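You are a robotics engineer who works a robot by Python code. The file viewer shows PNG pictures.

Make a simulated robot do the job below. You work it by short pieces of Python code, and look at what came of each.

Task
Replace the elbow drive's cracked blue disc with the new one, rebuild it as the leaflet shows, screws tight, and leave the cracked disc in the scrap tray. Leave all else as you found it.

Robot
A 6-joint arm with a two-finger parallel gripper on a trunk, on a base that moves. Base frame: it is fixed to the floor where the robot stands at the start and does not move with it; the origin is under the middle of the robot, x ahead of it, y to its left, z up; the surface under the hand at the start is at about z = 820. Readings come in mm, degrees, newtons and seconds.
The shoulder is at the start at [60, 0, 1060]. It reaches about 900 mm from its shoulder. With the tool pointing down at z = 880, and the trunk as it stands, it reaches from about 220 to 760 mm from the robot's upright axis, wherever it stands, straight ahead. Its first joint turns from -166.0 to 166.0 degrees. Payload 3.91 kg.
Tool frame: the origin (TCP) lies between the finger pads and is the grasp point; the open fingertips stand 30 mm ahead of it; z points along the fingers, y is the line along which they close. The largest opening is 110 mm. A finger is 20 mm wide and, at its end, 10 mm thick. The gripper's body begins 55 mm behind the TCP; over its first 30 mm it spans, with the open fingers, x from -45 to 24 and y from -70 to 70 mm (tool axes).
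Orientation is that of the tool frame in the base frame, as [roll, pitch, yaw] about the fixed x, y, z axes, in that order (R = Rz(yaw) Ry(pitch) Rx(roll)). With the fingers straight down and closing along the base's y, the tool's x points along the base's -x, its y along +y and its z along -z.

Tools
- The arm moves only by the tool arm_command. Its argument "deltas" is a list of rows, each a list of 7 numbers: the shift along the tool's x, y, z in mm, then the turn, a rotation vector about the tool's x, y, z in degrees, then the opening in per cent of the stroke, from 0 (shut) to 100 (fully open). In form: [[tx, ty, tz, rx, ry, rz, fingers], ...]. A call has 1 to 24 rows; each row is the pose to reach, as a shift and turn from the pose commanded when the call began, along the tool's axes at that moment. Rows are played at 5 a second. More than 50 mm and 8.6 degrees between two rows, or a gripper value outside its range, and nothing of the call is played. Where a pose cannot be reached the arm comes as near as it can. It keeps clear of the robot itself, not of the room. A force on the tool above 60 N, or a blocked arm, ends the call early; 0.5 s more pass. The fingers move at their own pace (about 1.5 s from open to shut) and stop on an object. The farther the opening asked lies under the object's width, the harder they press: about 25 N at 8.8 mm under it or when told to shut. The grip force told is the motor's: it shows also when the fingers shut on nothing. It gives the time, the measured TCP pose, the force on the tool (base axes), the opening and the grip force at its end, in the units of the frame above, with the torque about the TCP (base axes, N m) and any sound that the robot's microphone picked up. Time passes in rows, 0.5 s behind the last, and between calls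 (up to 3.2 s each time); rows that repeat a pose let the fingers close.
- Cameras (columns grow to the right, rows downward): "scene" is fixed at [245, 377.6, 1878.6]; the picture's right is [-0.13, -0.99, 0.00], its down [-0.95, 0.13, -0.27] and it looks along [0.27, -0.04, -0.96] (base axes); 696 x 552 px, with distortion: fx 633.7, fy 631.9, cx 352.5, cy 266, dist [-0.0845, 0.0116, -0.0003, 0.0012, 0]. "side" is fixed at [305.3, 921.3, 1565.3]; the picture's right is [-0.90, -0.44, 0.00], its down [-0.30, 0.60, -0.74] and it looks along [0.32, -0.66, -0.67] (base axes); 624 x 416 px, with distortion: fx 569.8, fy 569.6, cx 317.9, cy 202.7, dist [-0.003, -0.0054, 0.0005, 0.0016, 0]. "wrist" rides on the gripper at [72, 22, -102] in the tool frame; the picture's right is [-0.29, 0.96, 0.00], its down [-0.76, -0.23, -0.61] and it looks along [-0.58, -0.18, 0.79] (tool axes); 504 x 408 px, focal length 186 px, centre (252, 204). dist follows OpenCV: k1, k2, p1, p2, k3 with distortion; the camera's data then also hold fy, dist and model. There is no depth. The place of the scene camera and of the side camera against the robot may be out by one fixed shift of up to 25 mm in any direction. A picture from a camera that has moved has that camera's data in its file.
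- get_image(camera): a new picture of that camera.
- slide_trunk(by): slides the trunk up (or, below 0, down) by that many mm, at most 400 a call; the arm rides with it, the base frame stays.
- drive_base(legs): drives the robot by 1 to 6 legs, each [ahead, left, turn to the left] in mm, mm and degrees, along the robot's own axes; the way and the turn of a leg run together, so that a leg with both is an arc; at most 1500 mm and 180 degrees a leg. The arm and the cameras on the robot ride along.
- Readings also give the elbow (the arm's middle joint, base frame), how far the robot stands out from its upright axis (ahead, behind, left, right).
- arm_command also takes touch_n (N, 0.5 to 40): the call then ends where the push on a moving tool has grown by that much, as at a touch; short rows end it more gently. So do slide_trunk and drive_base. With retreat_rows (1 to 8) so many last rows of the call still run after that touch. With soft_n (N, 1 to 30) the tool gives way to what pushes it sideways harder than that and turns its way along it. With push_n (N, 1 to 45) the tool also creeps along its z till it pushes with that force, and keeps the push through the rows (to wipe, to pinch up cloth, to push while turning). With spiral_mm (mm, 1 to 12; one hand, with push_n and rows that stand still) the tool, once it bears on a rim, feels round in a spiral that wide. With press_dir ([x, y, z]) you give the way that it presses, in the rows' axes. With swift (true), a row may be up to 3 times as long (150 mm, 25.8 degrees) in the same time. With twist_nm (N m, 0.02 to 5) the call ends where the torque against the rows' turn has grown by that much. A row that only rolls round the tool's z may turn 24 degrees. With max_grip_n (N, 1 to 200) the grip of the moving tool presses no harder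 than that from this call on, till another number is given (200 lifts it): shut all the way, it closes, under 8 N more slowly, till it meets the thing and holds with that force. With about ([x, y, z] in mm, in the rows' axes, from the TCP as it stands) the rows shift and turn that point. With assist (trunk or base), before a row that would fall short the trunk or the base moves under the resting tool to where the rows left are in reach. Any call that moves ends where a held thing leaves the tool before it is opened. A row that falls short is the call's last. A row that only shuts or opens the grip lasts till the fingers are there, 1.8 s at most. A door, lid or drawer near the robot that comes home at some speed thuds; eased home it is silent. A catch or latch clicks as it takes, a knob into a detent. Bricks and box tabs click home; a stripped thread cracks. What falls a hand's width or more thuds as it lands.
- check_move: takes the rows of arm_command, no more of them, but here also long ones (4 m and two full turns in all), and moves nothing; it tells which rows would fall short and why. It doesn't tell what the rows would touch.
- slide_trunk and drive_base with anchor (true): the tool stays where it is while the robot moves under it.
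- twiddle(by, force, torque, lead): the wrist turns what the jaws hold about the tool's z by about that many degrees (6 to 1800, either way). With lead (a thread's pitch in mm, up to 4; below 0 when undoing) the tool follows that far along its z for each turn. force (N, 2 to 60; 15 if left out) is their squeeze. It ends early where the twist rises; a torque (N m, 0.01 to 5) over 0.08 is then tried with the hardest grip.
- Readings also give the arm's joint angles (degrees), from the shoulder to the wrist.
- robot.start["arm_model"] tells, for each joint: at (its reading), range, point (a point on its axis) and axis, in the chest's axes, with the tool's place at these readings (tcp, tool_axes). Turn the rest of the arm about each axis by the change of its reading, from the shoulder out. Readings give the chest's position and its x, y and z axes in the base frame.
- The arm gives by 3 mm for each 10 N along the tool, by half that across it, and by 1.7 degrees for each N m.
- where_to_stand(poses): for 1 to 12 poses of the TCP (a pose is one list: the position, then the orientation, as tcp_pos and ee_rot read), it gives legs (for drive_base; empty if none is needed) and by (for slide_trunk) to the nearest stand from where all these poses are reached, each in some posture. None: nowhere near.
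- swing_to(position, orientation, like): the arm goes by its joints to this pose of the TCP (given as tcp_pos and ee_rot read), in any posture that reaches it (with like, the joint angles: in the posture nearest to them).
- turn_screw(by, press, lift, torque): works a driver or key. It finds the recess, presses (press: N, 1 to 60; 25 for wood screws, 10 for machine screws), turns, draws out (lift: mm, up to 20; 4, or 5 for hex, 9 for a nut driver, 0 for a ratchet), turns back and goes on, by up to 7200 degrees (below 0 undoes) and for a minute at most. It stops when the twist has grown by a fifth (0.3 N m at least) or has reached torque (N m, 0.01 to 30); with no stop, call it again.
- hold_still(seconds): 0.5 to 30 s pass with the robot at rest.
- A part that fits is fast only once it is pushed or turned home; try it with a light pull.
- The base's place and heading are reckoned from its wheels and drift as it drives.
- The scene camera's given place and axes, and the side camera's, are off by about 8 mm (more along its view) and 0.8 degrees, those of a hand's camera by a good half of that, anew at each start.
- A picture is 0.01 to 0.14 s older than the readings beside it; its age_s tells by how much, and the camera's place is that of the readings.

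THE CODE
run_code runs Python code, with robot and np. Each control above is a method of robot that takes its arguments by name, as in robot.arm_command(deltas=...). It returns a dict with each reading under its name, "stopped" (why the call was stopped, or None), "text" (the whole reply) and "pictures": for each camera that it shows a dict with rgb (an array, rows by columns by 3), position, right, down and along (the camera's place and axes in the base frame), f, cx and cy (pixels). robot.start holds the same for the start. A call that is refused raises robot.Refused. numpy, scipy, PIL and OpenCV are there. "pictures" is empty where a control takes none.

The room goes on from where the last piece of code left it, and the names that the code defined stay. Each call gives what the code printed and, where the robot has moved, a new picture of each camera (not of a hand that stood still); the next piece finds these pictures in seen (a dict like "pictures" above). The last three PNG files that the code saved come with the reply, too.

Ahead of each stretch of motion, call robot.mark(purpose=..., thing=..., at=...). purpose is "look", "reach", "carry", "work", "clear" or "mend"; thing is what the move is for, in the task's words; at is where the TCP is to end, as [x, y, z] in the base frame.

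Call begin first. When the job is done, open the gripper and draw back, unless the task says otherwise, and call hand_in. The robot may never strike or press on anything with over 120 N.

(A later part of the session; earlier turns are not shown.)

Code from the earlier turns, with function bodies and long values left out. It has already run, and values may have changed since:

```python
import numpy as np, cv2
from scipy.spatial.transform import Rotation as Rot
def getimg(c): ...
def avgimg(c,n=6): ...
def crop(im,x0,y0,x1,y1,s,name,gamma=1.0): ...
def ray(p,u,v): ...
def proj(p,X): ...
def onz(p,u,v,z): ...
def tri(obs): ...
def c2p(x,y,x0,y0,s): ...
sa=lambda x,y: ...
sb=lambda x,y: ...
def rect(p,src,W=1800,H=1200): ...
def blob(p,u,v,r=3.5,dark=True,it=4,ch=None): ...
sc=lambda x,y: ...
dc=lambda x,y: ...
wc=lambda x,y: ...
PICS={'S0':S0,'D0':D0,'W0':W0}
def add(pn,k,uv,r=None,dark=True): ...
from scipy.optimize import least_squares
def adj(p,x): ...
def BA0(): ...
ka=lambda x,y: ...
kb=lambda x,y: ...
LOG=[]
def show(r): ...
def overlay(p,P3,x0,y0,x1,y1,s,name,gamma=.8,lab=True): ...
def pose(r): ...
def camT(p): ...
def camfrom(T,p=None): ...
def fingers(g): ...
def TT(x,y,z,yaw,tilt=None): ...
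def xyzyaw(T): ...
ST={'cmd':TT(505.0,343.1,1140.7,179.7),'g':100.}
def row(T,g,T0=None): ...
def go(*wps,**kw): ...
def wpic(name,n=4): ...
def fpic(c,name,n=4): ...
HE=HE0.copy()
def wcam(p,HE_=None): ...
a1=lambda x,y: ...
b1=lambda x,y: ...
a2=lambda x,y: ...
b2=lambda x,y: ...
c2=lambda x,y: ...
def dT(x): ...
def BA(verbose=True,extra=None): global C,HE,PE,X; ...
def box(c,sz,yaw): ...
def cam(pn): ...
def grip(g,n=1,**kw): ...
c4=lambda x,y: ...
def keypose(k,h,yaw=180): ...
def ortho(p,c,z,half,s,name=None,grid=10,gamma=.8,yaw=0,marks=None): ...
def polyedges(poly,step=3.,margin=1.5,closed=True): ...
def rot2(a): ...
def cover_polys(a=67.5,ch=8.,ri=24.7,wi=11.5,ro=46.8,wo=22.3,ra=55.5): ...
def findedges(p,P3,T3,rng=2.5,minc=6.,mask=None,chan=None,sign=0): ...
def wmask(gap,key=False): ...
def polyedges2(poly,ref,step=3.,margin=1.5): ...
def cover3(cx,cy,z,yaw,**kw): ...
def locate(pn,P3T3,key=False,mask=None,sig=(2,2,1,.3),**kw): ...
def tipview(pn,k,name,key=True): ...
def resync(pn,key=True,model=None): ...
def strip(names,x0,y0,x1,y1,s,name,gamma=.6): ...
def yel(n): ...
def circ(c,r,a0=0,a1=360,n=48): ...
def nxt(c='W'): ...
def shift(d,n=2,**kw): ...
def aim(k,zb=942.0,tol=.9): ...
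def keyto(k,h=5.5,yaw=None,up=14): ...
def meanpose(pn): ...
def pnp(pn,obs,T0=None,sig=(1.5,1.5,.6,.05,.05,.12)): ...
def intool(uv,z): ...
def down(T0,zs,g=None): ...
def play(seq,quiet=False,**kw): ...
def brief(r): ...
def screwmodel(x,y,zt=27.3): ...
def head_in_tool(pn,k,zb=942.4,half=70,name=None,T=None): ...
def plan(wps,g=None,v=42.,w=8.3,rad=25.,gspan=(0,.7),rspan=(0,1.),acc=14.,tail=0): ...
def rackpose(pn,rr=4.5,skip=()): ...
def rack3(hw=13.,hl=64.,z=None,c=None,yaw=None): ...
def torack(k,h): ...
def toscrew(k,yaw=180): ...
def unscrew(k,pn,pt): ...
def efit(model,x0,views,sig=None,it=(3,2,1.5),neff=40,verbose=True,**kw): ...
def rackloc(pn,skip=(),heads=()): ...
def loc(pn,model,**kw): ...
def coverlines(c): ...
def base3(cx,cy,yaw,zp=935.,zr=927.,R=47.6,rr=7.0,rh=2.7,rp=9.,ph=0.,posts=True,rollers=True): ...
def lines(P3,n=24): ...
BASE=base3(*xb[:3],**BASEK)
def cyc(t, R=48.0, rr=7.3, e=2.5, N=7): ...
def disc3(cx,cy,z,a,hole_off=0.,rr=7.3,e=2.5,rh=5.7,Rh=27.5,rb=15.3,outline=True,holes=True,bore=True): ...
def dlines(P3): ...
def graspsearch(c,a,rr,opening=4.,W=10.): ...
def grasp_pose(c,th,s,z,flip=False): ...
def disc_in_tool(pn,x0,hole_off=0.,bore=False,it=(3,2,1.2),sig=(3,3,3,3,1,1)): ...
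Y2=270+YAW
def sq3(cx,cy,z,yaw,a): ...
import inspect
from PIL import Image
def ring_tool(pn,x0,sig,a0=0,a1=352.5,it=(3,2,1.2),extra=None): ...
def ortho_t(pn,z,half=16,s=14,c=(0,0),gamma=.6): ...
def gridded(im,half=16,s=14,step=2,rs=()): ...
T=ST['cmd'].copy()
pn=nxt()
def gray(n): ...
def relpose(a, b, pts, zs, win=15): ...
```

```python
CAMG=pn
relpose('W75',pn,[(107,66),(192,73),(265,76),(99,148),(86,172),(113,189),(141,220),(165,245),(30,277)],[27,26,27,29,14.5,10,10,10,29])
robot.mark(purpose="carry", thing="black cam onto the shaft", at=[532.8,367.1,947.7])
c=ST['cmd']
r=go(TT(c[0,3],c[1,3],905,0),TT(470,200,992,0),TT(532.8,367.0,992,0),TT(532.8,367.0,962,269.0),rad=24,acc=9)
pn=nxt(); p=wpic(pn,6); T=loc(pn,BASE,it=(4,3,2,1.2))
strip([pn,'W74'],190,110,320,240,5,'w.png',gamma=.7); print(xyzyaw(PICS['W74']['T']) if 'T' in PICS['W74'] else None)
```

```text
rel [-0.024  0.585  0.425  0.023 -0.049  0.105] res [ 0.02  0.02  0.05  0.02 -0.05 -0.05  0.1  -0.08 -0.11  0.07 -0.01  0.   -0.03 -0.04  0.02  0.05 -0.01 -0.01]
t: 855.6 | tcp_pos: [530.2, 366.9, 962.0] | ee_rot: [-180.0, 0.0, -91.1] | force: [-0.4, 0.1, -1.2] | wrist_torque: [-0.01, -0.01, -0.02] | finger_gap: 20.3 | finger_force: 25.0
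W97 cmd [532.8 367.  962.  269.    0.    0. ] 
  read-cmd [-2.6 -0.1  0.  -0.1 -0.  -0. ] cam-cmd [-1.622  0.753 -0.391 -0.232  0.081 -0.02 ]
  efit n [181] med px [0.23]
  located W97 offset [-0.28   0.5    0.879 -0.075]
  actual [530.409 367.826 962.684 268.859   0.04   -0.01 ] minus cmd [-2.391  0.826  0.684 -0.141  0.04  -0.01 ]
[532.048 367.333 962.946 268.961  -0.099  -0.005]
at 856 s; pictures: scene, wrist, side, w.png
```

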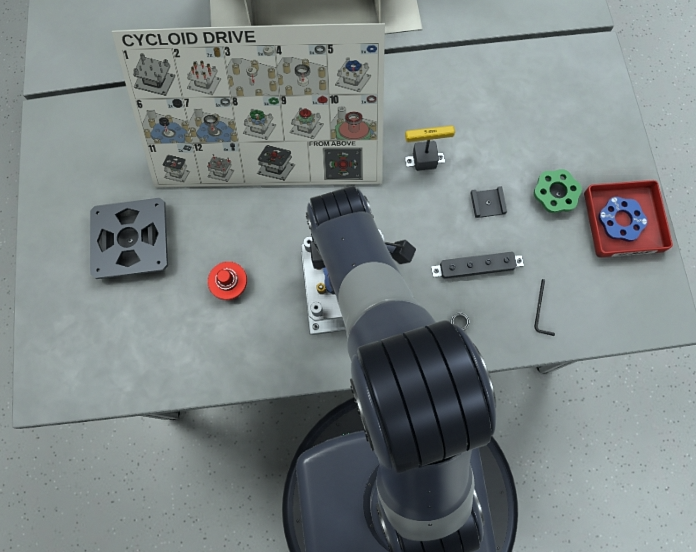

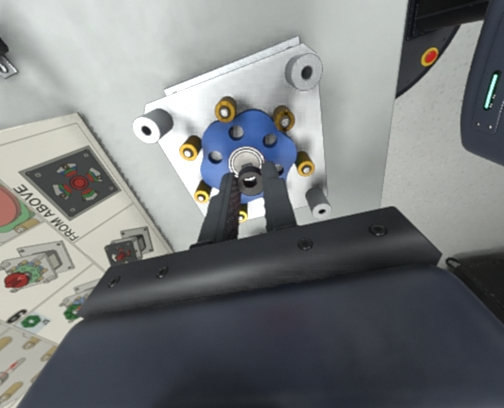

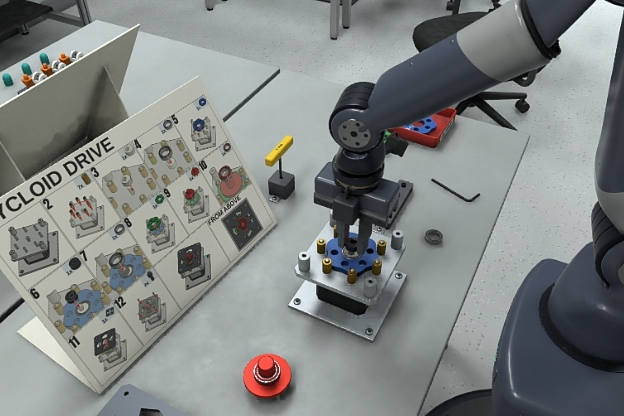

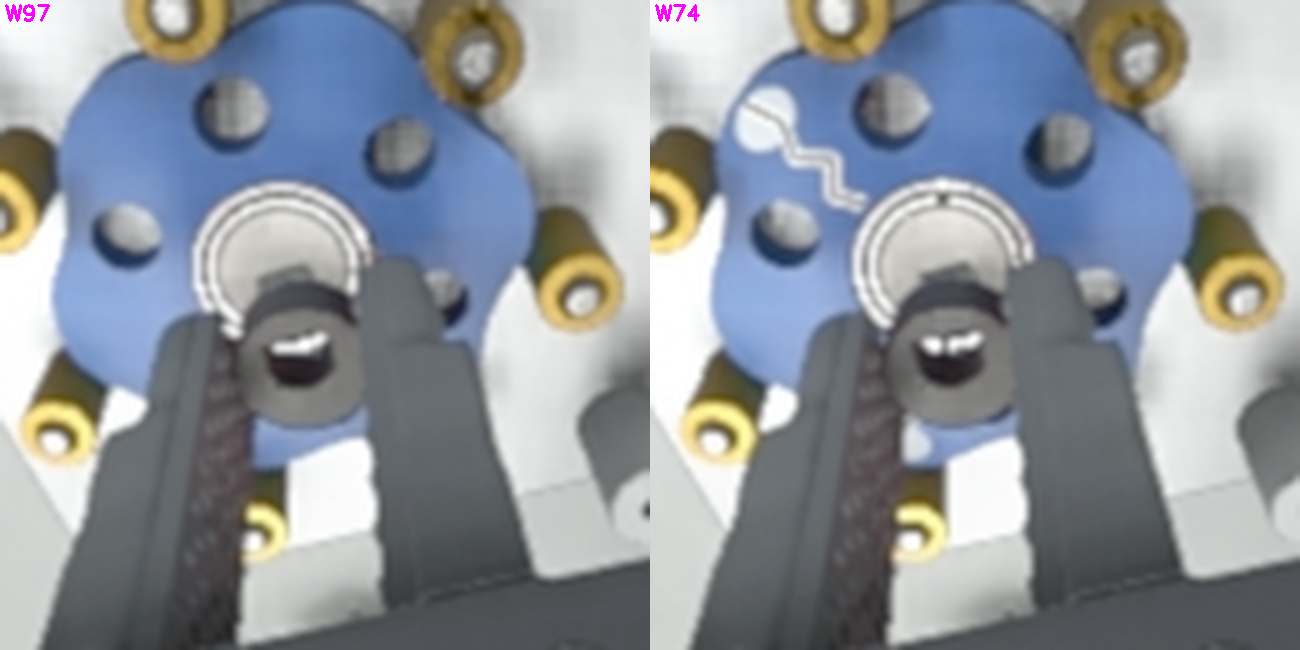

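```python
T=ST['cmd'].copy(); T[0,3]+=1.9; T[1,3]-=0.35
T[:3,:3]=Rot.from_rotvec([0,0,np.radians(.1)]).as_matrix()@T[:3,:3]
r=play(down(T,[960.5,959.3]),quiet=True)
pn=nxt(); p=wpic(pn,6); T=loc(pn,BASE,it=(4,3,2,1.2))
strip([pn,'W74'],190,110,320,240,5,'w.png',gamma=.7)
```

```text
W98 cmd [534.7  366.65 959.3  269.1    0.     0.  ] 
  read-cmd [ 0.1   1.45 -0.4  -0.2  -0.   -0.  ] cam-cmd [-0.833  0.832  0.01  -0.243  0.02   0.036]
  efit n [168] med px [0.23]
  located W98 offset [-0.087 -0.538  0.841 -0.076]
  actual [534.247 367.253 959.946 268.903   0.01    0.018] minus cmd [-0.453  0.603  0.646 -0.197  0.01   0.018]
at 856 s; pictures: scene, wrist, side, w.png
```

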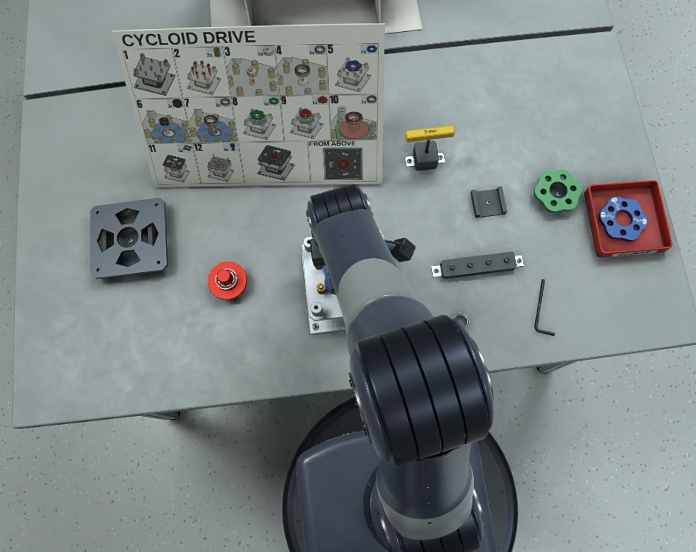

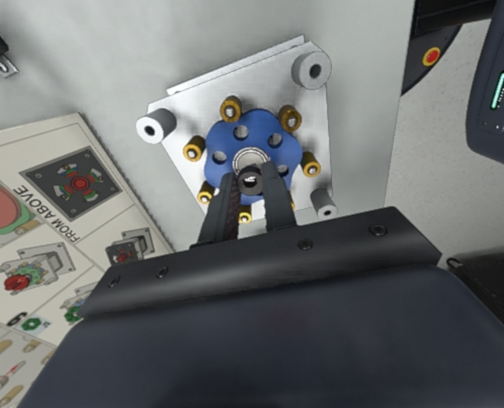

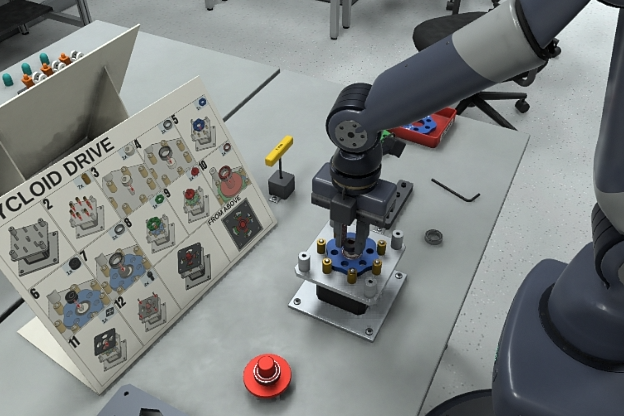

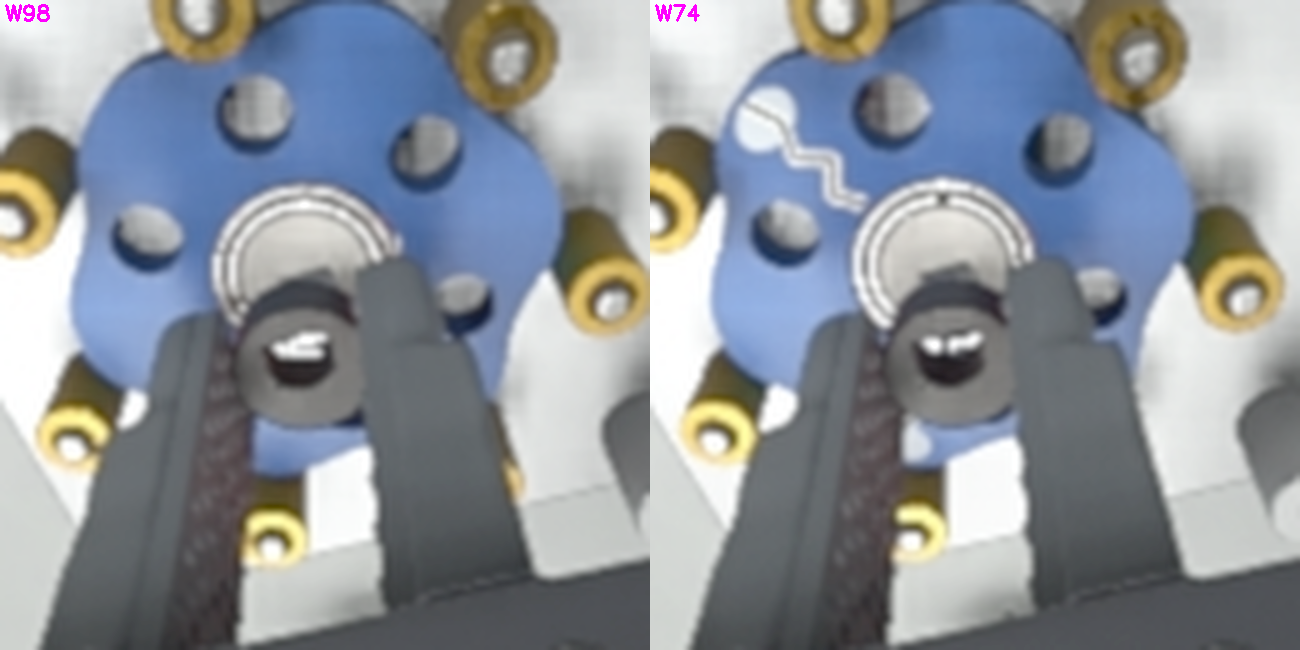

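```python
T=ST['cmd'].copy(); T[0,3]-=0.95
r=play(down(T,[958.8,958.2]),quiet=True)
pn=nxt(); p=wpic(pn,6); T=loc(pn,BASE,it=(4,3,2,1.2)); print(r['force'])
```

```text
W99 cmd [533.75 366.65 958.2  269.1    0.     0.  ] 
  read-cmd [ 0.05  2.45  0.2  -0.2  -0.   -0.  ] cam-cmd [-0.748 -1.178  1.95  -0.254  0.073 -0.144]
  efit n [164] med px [0.23]
  located W99 offset [ 0.573 -0.284  0.07  -0.077]
  actual [533.973 367.002 959.345 268.896   0.036  -0.072] minus cmd [ 0.223  0.352  1.145 -0.204  0.036 -0.072]
[0.4, -0.4, -0.1]
at 857 s; pictures: scene, wrist, side
```

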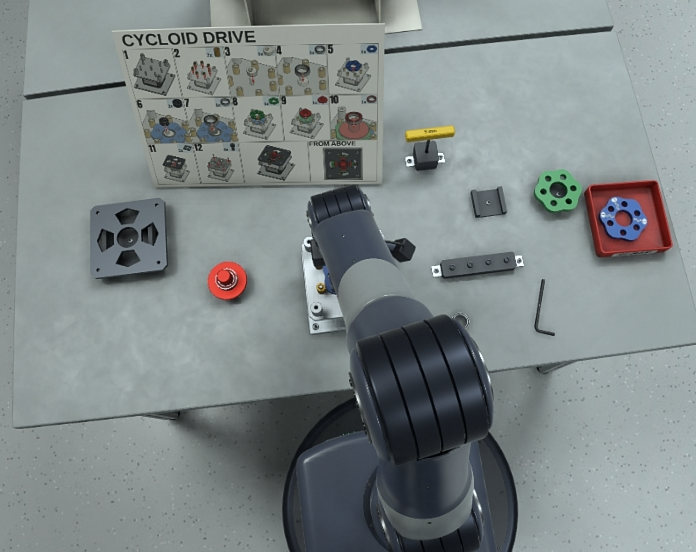

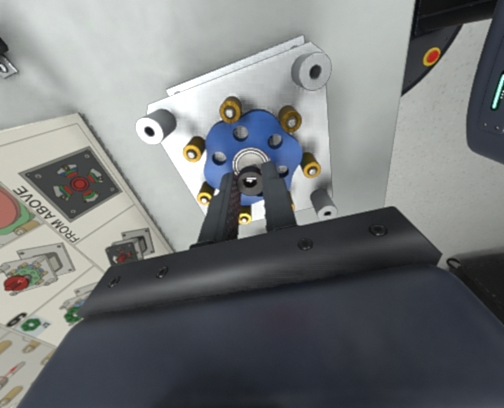

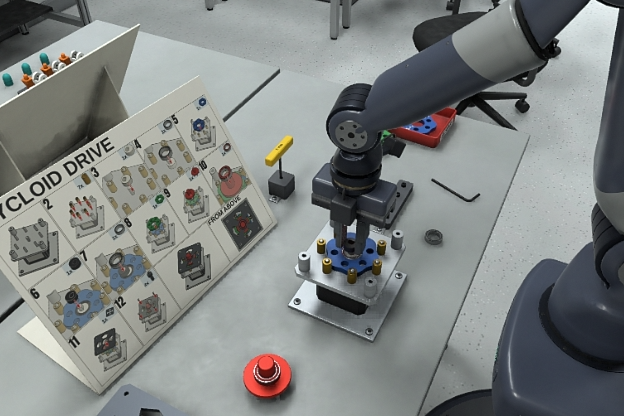

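```python
T=ST['cmd'].copy(); T[0,3]=532.9; T[1,3]=367.0
r=play(down(T,[958.1,957.8,957.2,956.4,955.4,954,952.5,951,949.5,948,947,946,945,944]),touch_n=3.5)
pn=nxt(); p=wpic(pn,6); T=loc(pn,BASE,it=(4,3,2,1.2)); print(r['force'])
strip([pn,'W73'],190,110,320,240,5,'w.png',gamma=.7)
```

```text
t: 859.9 | tcp_pos: [533.1, 367.6, 946.2] | ee_rot: [-180.0, 0.1, -91.1] | force: [-0.6, 1.5, 1.9] | wrist_torque: [0.03, 0.02, -0.01] | finger_gap: 20.3 | finger_force: 25.0 | stopped in row 13: the force on the tool changed by as much as was asked; the commanded pose now lies on the row's line, as far along as the tool got
W100 cmd [532.9 367.  946.2 269.1   0.    0. ] 
  read-cmd [ 0.2    0.6    0.    -0.2    0.1   -0.002] cam-cmd [-0.782  0.304 -0.022 -0.295  0.157  0.044]
  efit n [148] med px [0.19]
  located W100 offset [ 0.122 -0.325  0.426 -0.013]
  actual [532.731 367.127 946.615 268.939   0.128   0.021] minus cmd [-0.169  0.127  0.415 -0.161  0.128  0.021]
[-0.6, 1.5, 1.9]
at 860 s; pictures: scene, wrist, side, w.png
```

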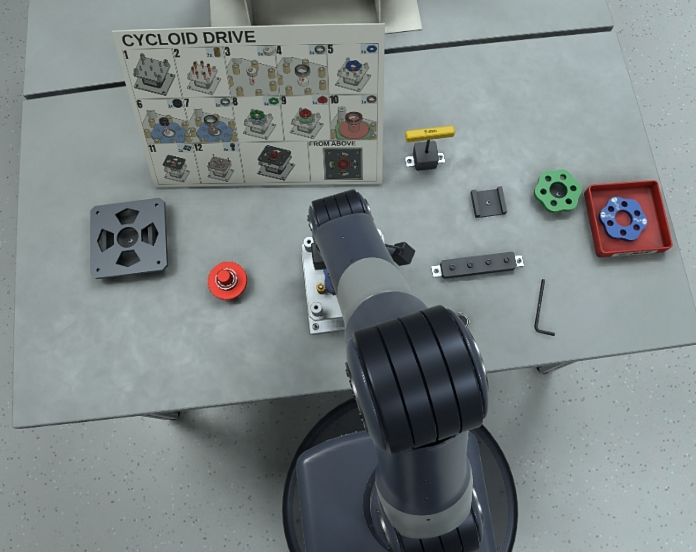

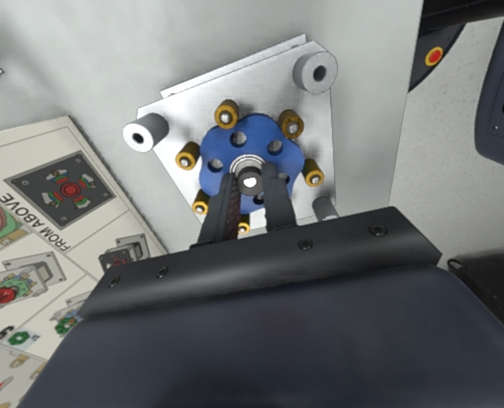

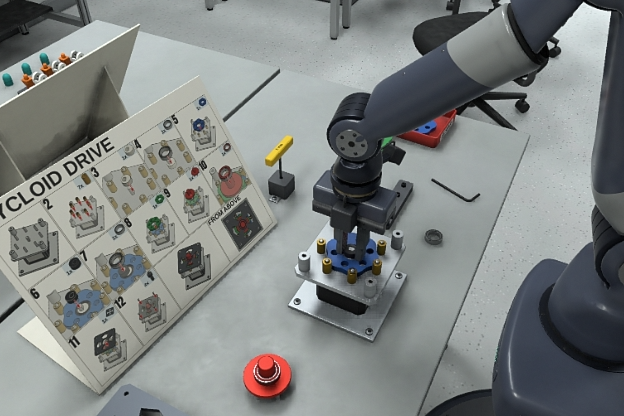

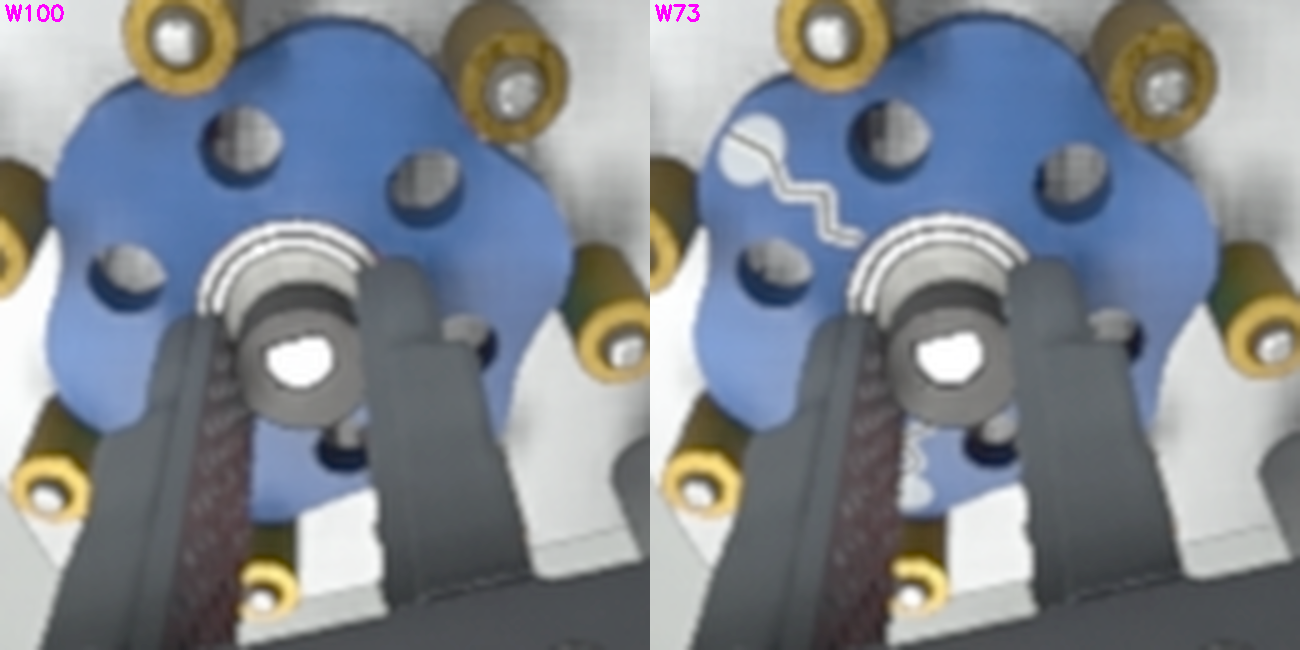

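```python
robot.mark(purpose="clear", thing="black cam", at=[532.9,367.0,985])
r=grip(28,quiet=True); print(r['finger_gap'])
c=ST['cmd']
robot.mark(purpose="reach", thing="upper bearing", at=[445,185,850.6])
r=go(TT(c[0,3],c[1,3],992,0),TT(470,235,985,0),TT(445,185,930,0),TT(444.6,184.6,868,Y2),rad=24,acc=9,g=38,gspan=(.2,.7))
pn=nxt(); p=wpic(pn,6)
x,m=ring_tool(pn,[0,0,39,15.3],(3,3,1,.3),it=(4,3,2,1.2))
Image.fromarray(np.hstack([gridded(ortho_t(n,z,half=22,s=10),half=22,s=10,rs=[15.3]) for n,z in((pn,39),('W66',21.9),('W63',21.9))])).save('w.png')
```

```text
30.3
t: 863.3 | tcp_pos: [442.8, 182.6, 868.5] | ee_rot: [179.9, 0.0, -91.1] | force: [0.5, -0.6, -0.1] | wrist_torque: [0.0, 0.05, 0.01] | finger_gap: 41.3 | finger_force: 0.1
W101 cmd [444.6   184.6   868.    268.968   0.      0.   ] 
  read-cmd [-1.8   -2.     0.5   -0.068  0.002  0.1  ] cam-cmd [-1.433 -1.401  0.115 -0.286  0.126  0.103]
  efit n [10] med px [0.36]
W101 ring [-0.429 -2.471 38.869 15.347]
at 863 s; pictures: scene, wrist, side, w.png
```

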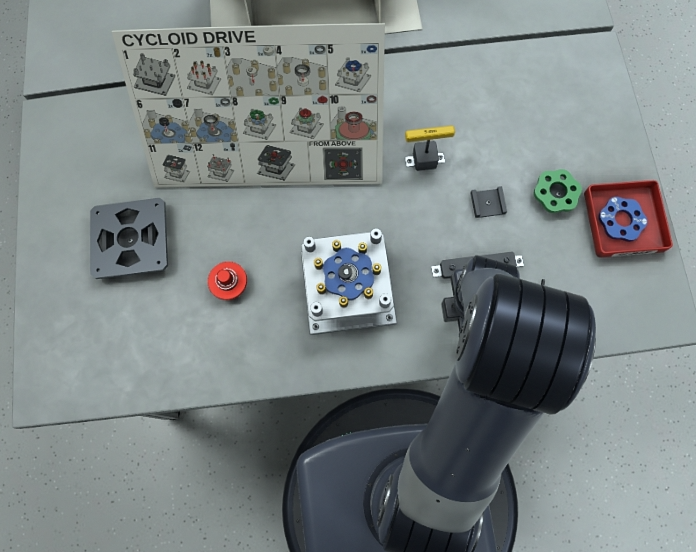

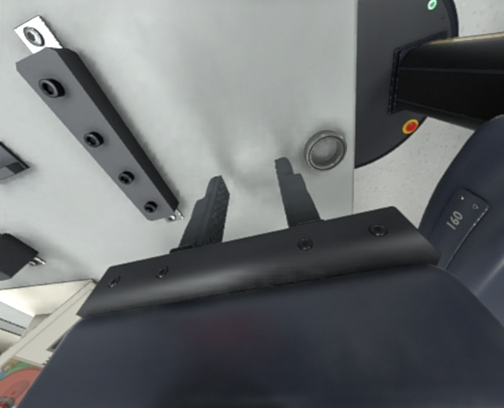

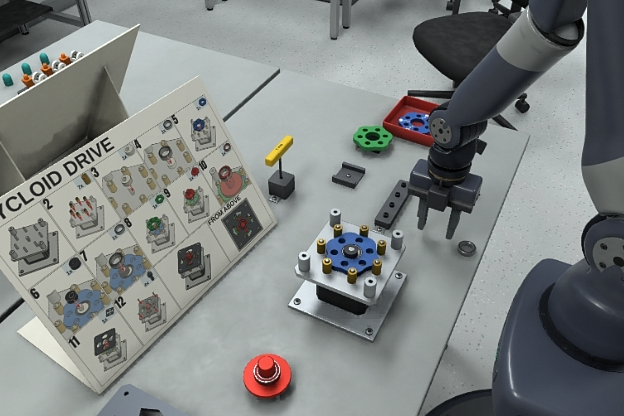

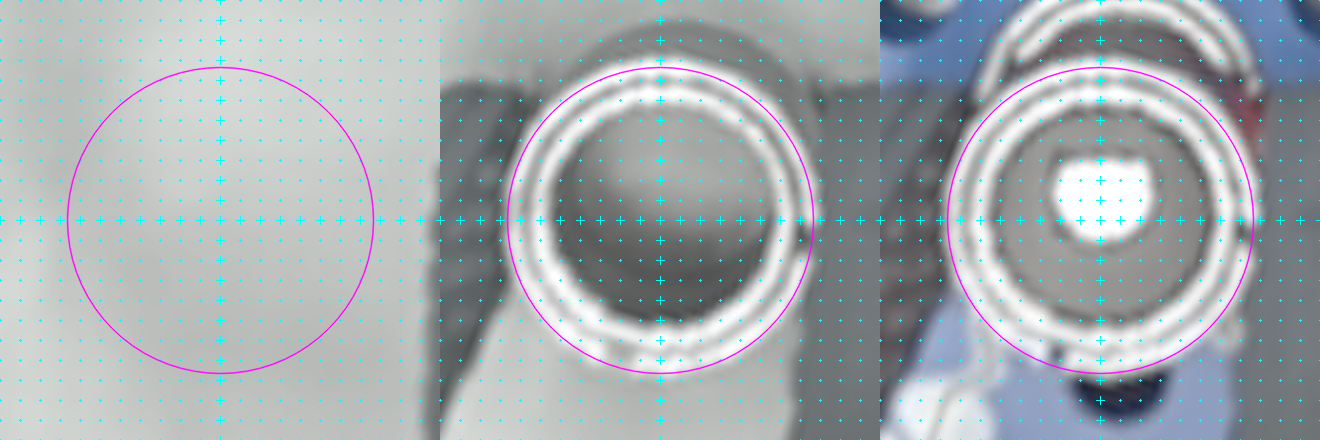

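```python
for l in LOG[-3:]: print(l['text']); print()
s=fpic('scene',nxt('S'),6); d=fpic('side',nxt('D'),6); p2=wpic(nxt(),6); print(list(PICS)[-4:])
crop(d['rgb'],380,150,540,300,6,'d.png'); crop(p2['rgb'],230,90,400,230,6,'w.png',gamma=.8)
hc=camfrom(HE,p2); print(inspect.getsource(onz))
print(onz(camfrom(meanpose(list(PICS)[-1])@HE,p2),(325.5,151),828.5))
```

```text
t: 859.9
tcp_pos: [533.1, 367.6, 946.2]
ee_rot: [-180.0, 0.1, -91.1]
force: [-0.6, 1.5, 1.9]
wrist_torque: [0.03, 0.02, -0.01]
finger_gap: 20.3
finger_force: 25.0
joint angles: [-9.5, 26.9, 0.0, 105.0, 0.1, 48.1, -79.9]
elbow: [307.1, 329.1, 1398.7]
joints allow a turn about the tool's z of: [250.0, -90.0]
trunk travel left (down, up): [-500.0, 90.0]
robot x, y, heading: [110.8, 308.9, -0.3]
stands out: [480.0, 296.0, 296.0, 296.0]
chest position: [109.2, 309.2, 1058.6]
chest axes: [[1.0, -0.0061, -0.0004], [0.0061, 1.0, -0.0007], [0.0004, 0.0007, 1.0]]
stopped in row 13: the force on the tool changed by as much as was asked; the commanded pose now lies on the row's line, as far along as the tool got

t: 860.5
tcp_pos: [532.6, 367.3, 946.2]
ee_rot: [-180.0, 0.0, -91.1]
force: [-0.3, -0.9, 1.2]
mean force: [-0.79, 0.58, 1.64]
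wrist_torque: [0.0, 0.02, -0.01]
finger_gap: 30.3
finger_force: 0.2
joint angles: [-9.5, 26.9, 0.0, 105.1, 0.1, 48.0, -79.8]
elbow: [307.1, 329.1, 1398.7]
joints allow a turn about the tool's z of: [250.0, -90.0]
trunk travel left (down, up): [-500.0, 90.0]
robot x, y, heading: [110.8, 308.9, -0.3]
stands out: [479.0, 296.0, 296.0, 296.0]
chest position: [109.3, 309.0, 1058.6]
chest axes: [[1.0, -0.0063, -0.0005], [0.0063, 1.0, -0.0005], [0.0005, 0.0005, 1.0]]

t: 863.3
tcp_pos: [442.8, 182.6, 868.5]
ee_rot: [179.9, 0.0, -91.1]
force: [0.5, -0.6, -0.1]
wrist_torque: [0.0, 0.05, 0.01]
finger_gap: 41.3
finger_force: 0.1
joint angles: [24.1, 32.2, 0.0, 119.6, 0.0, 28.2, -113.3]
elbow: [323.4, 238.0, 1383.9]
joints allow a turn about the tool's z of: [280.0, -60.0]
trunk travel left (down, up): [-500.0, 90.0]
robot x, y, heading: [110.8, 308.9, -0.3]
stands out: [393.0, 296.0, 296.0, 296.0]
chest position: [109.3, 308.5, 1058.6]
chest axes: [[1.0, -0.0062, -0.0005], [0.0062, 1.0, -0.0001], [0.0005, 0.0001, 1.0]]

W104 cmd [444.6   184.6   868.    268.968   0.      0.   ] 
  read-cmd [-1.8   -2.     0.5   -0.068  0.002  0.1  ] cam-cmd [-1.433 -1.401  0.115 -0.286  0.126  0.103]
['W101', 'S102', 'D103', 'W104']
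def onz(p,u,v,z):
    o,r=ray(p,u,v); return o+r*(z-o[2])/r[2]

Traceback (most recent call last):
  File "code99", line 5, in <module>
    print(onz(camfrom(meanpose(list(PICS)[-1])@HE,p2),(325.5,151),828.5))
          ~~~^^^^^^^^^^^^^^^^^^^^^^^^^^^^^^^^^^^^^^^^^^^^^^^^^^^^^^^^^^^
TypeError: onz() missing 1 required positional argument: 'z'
at 863 s; pictures: d.png, w.png
```

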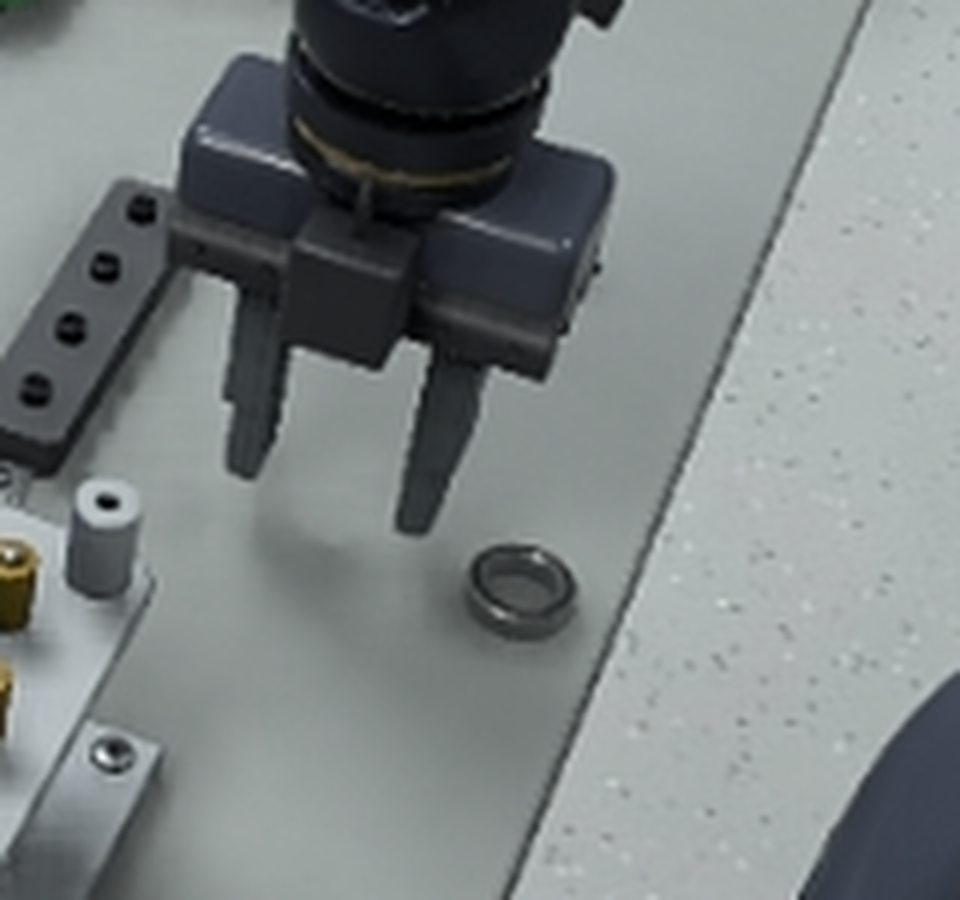

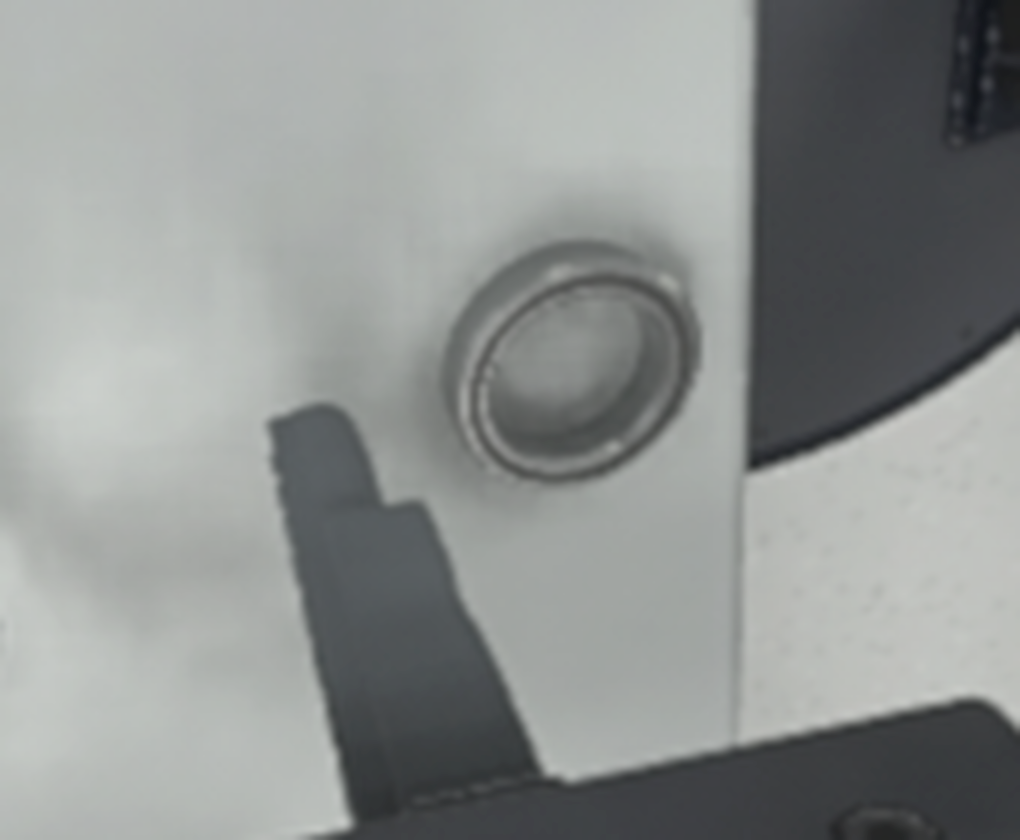

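```python
pn='W104'; p=PICS[pn]
Tm=meanpose(pn); cw=camfrom(Tm@HE,p)
b=onz(cw,326,152.5,828.5); print('wrist',b, 'edge',onz(cw,354.5,150,818.7),onz(cw,353,205,818.7))
print('side',onz(cam('D103'),380+524/6-.5,150+582/6-.5,828.5))
def mod(x): return circ([x[0],x[1],828.5],x[2],0,352.5,48)
overlay(cw,{'o':circ(b,15.5,0,360,65)[0],'i':circ(b,10.9,0,360,65)[0],'b':circ([b[0],b[1],819],15.5,0,360,65)[0]},290,115,365,185,12,'w.png')
print(robot.check_move(deltas=[row(TT(b[0],b[1],868,Y2),38),row(TT(b[0],b[1],850.6,Y2),38)])['text'])
```

```text
wrist [380.537 185.254 828.5  ] edge [355.005 195.574 818.7  ] [356.187 256.592 818.7  ]
side [383.488 186.091 828.5  ]
every row is in reach
at 863 s; pictures: scene, wrist, side, w.png
```

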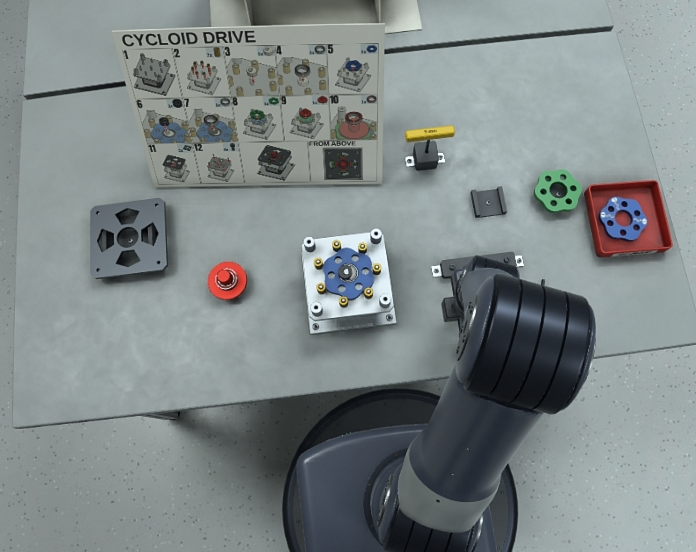

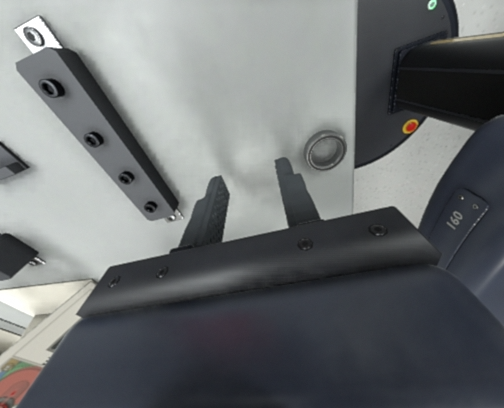

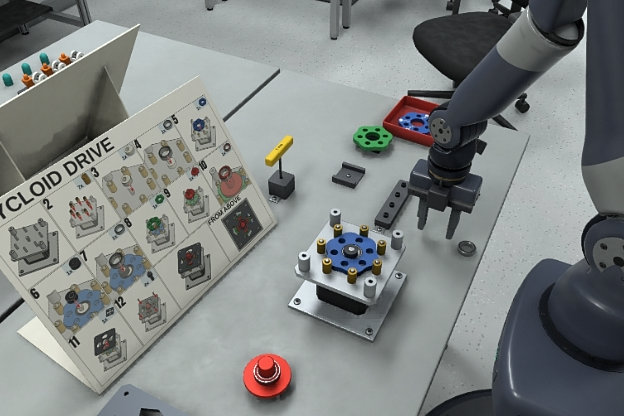

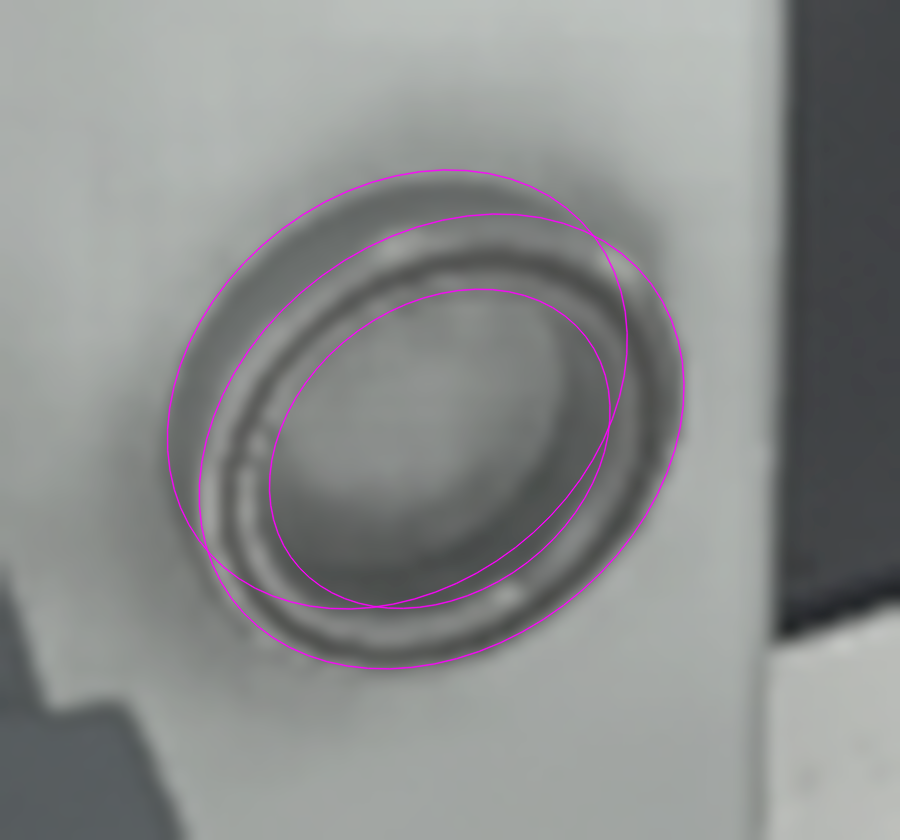

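```python
robot.mark(purpose="reach", thing="upper bearing", at=[381,185.6,850.6])
r=go(TT(412,185.6,876,0),TT(381.2,185.8,868,Y2),rad=15,acc=6,v=20,g=40)
pn=nxt(); p=wpic(pn,6)
Image.fromarray(np.hstack([gridded(ortho_t(n,z,half=22,s=14),half=22,s=14,rs=[15.3]) for n,z in((pn,39.5),('W66',21.9))])).save('w.png')
```

```text
t: 865.1 | tcp_pos: [380.3, 185.8, 868.9] | ee_rot: [-180.0, 0.0, -91.1] | force: [-0.5, 0.0, -0.2] | wrist_torque: [0.01, 0.02, 0.02] | finger_gap: 43.8 | finger_force: 0.0
W105 cmd [381.2   185.8   868.    268.968   0.      0.   ] 
  read-cmd [-0.9    0.     0.9   -0.068 -0.    -0.   ] cam-cmd [-1.575 -0.078  0.785 -0.279  0.194 -0.103]
at 865 s; pictures: scene, wrist, side, w.png
```

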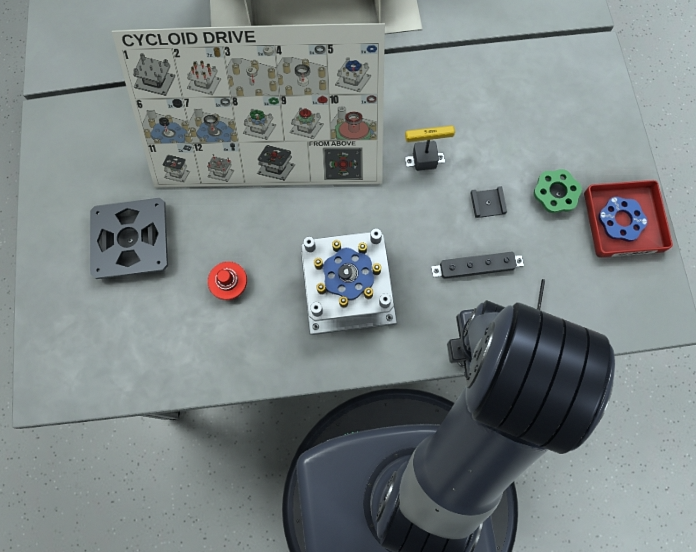

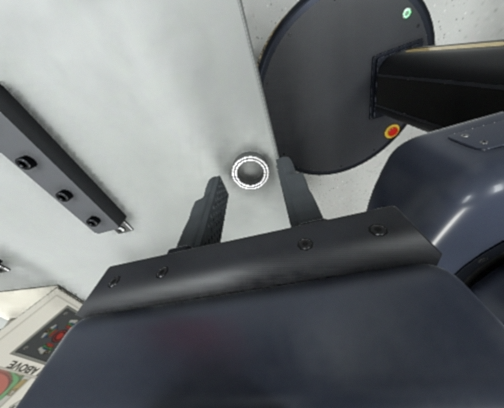

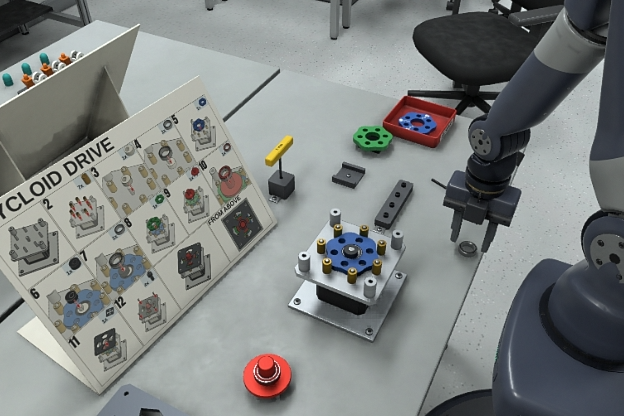

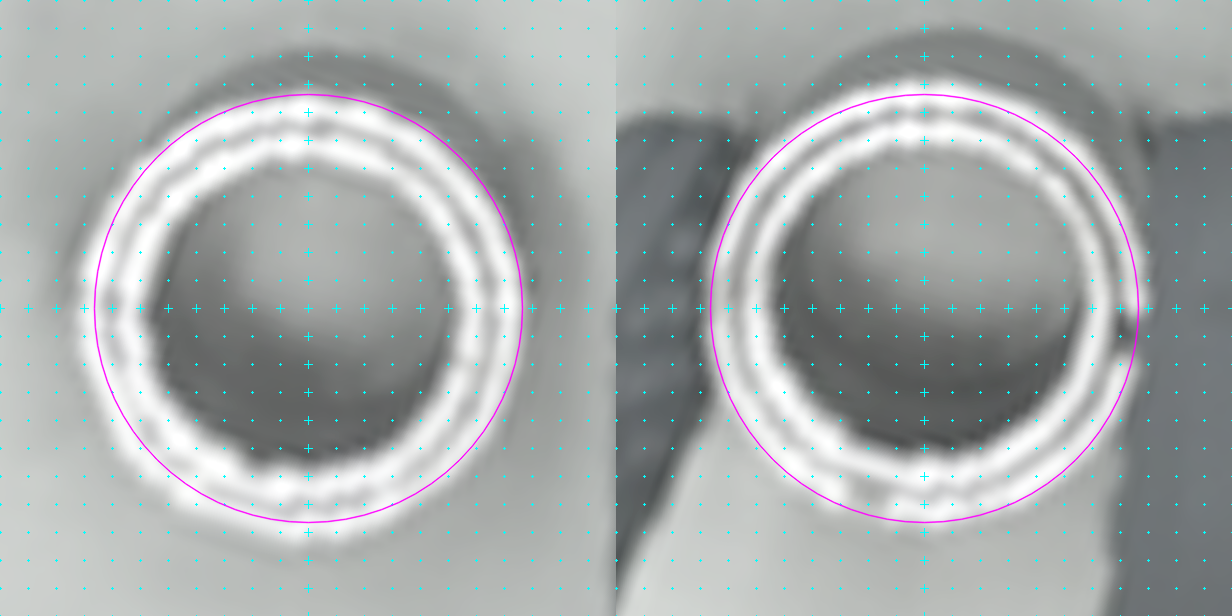

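```python
T=ST['cmd'].copy(); T[0,3]+=0.2; T[1,3]+=0.9
r=play(down(T,[863,857,853,850.8]),quiet=True); print(r['force'],r['tcp_pos'])
pn=nxt(); p=wpic(pn,6); BRGPRE=pn
r=grip(0)
pn=nxt(); p=wpic(pn,8); BRGG=pn
Image.fromarray(np.hstack([gridded(ortho_t(n,z,half=20,s=11),half=20,s=11,rs=[15.3]) for n,z in((BRGPRE,21.9),(pn,21.9),('W66',21.9))])).save('w.png')
```

```text
[-0.1, 0.3, 0.3] [382.6, 186.9, 849.4]
W106 cmd [381.4   186.7   850.8   268.968   0.      0.   ] 
  read-cmd [ 1.2    0.2   -1.4   -0.068 -0.    -0.   ] cam-cmd [ 0.128 -1.875  0.254 -0.36  -0.011 -0.16 ]
t: 867.3 | tcp_pos: [382.4, 187.2, 849.1] | ee_rot: [-179.9, 0.0, -91.0] | force: [-0.2, 0.3, 1.0] | mean force: [0.44, 0.07, 0.21] | wrist_torque: [0.04, -0.03, 0.03] | finger_gap: 30.9 | finger_force: 25.3
W107 cmd [381.4   186.7   850.8   268.968   0.      0.   ] 
  read-cmd [ 1.     0.5   -1.7    0.032 -0.002 -0.1  ] cam-cmd [-0.899 -0.161 -0.965 -0.016  0.03   0.007]
at 867 s; pictures: scene, wrist, side, w.png
```

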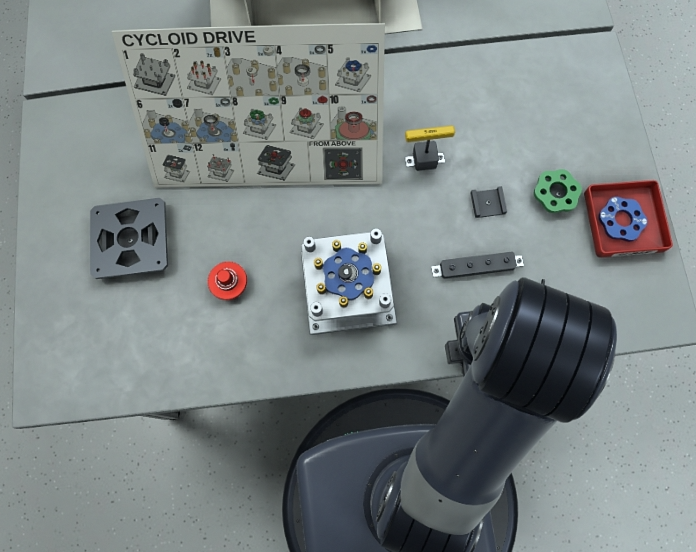

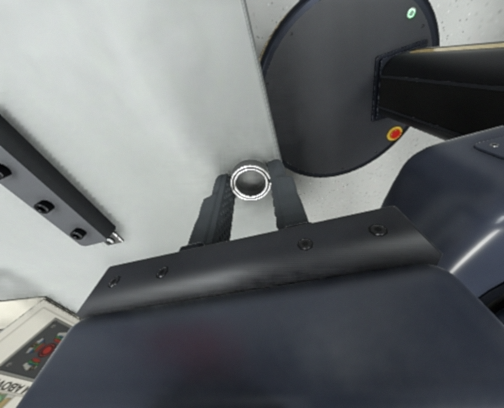

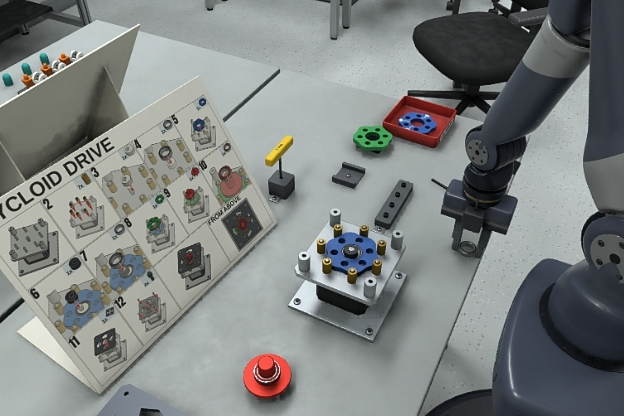

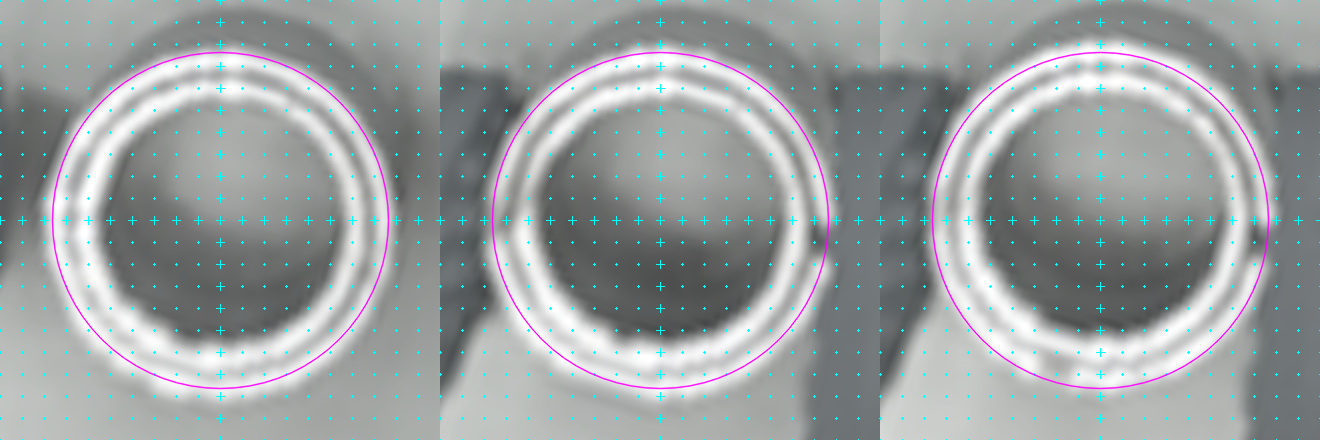

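```python
robot.mark(purpose="carry", thing="upper bearing onto the black cam", at=[532.8,367.2,947])
c=ST['cmd']; Tb=TT(532.95,367.05,974,269.1)
seq=plan([TT(c[0,3],c[1,3],905,0),TT(425,215,995,0),TT(532.95,367.05,995,0),Tb],rad=24,acc=9)+down(Tb,[969,965,962,960,959])
r=play(seq)
pn=nxt(); p=wpic(pn,6); T=loc(pn,BASE,it=(4,3,2,1.2))
strip([pn,'W63'],190,110,320,240,5,'w.png',gamma=.7)
```

```text
t: 871.2 | tcp_pos: [531.8, 367.5, 958.6] | ee_rot: [-179.9, 0.0, -91.0] | force: [0.2, 0.0, 0.5] | wrist_torque: [-0.01, -0.03, 0.01] | finger_gap: 30.9 | finger_force: 24.7
W108 cmd [532.95 367.05 959.   269.1    0.     0.  ] 
  read-cmd [-1.15   0.45  -0.4   -0.1   -0.002 -0.1  ] cam-cmd [-1.038 -1.217 -0.583 -0.05  -0.052  0.044]
  efit n [169] med px [0.22]
  located W108 offset [ 1.466  0.398  1.071 -0.065]
  actual [533.322 367.065 959.58  269.059  -0.027  -0.028] minus cmd [ 0.372  0.015  0.58  -0.041 -0.027 -0.028]
at 871 s; pictures: scene, wrist, side, w.png
```

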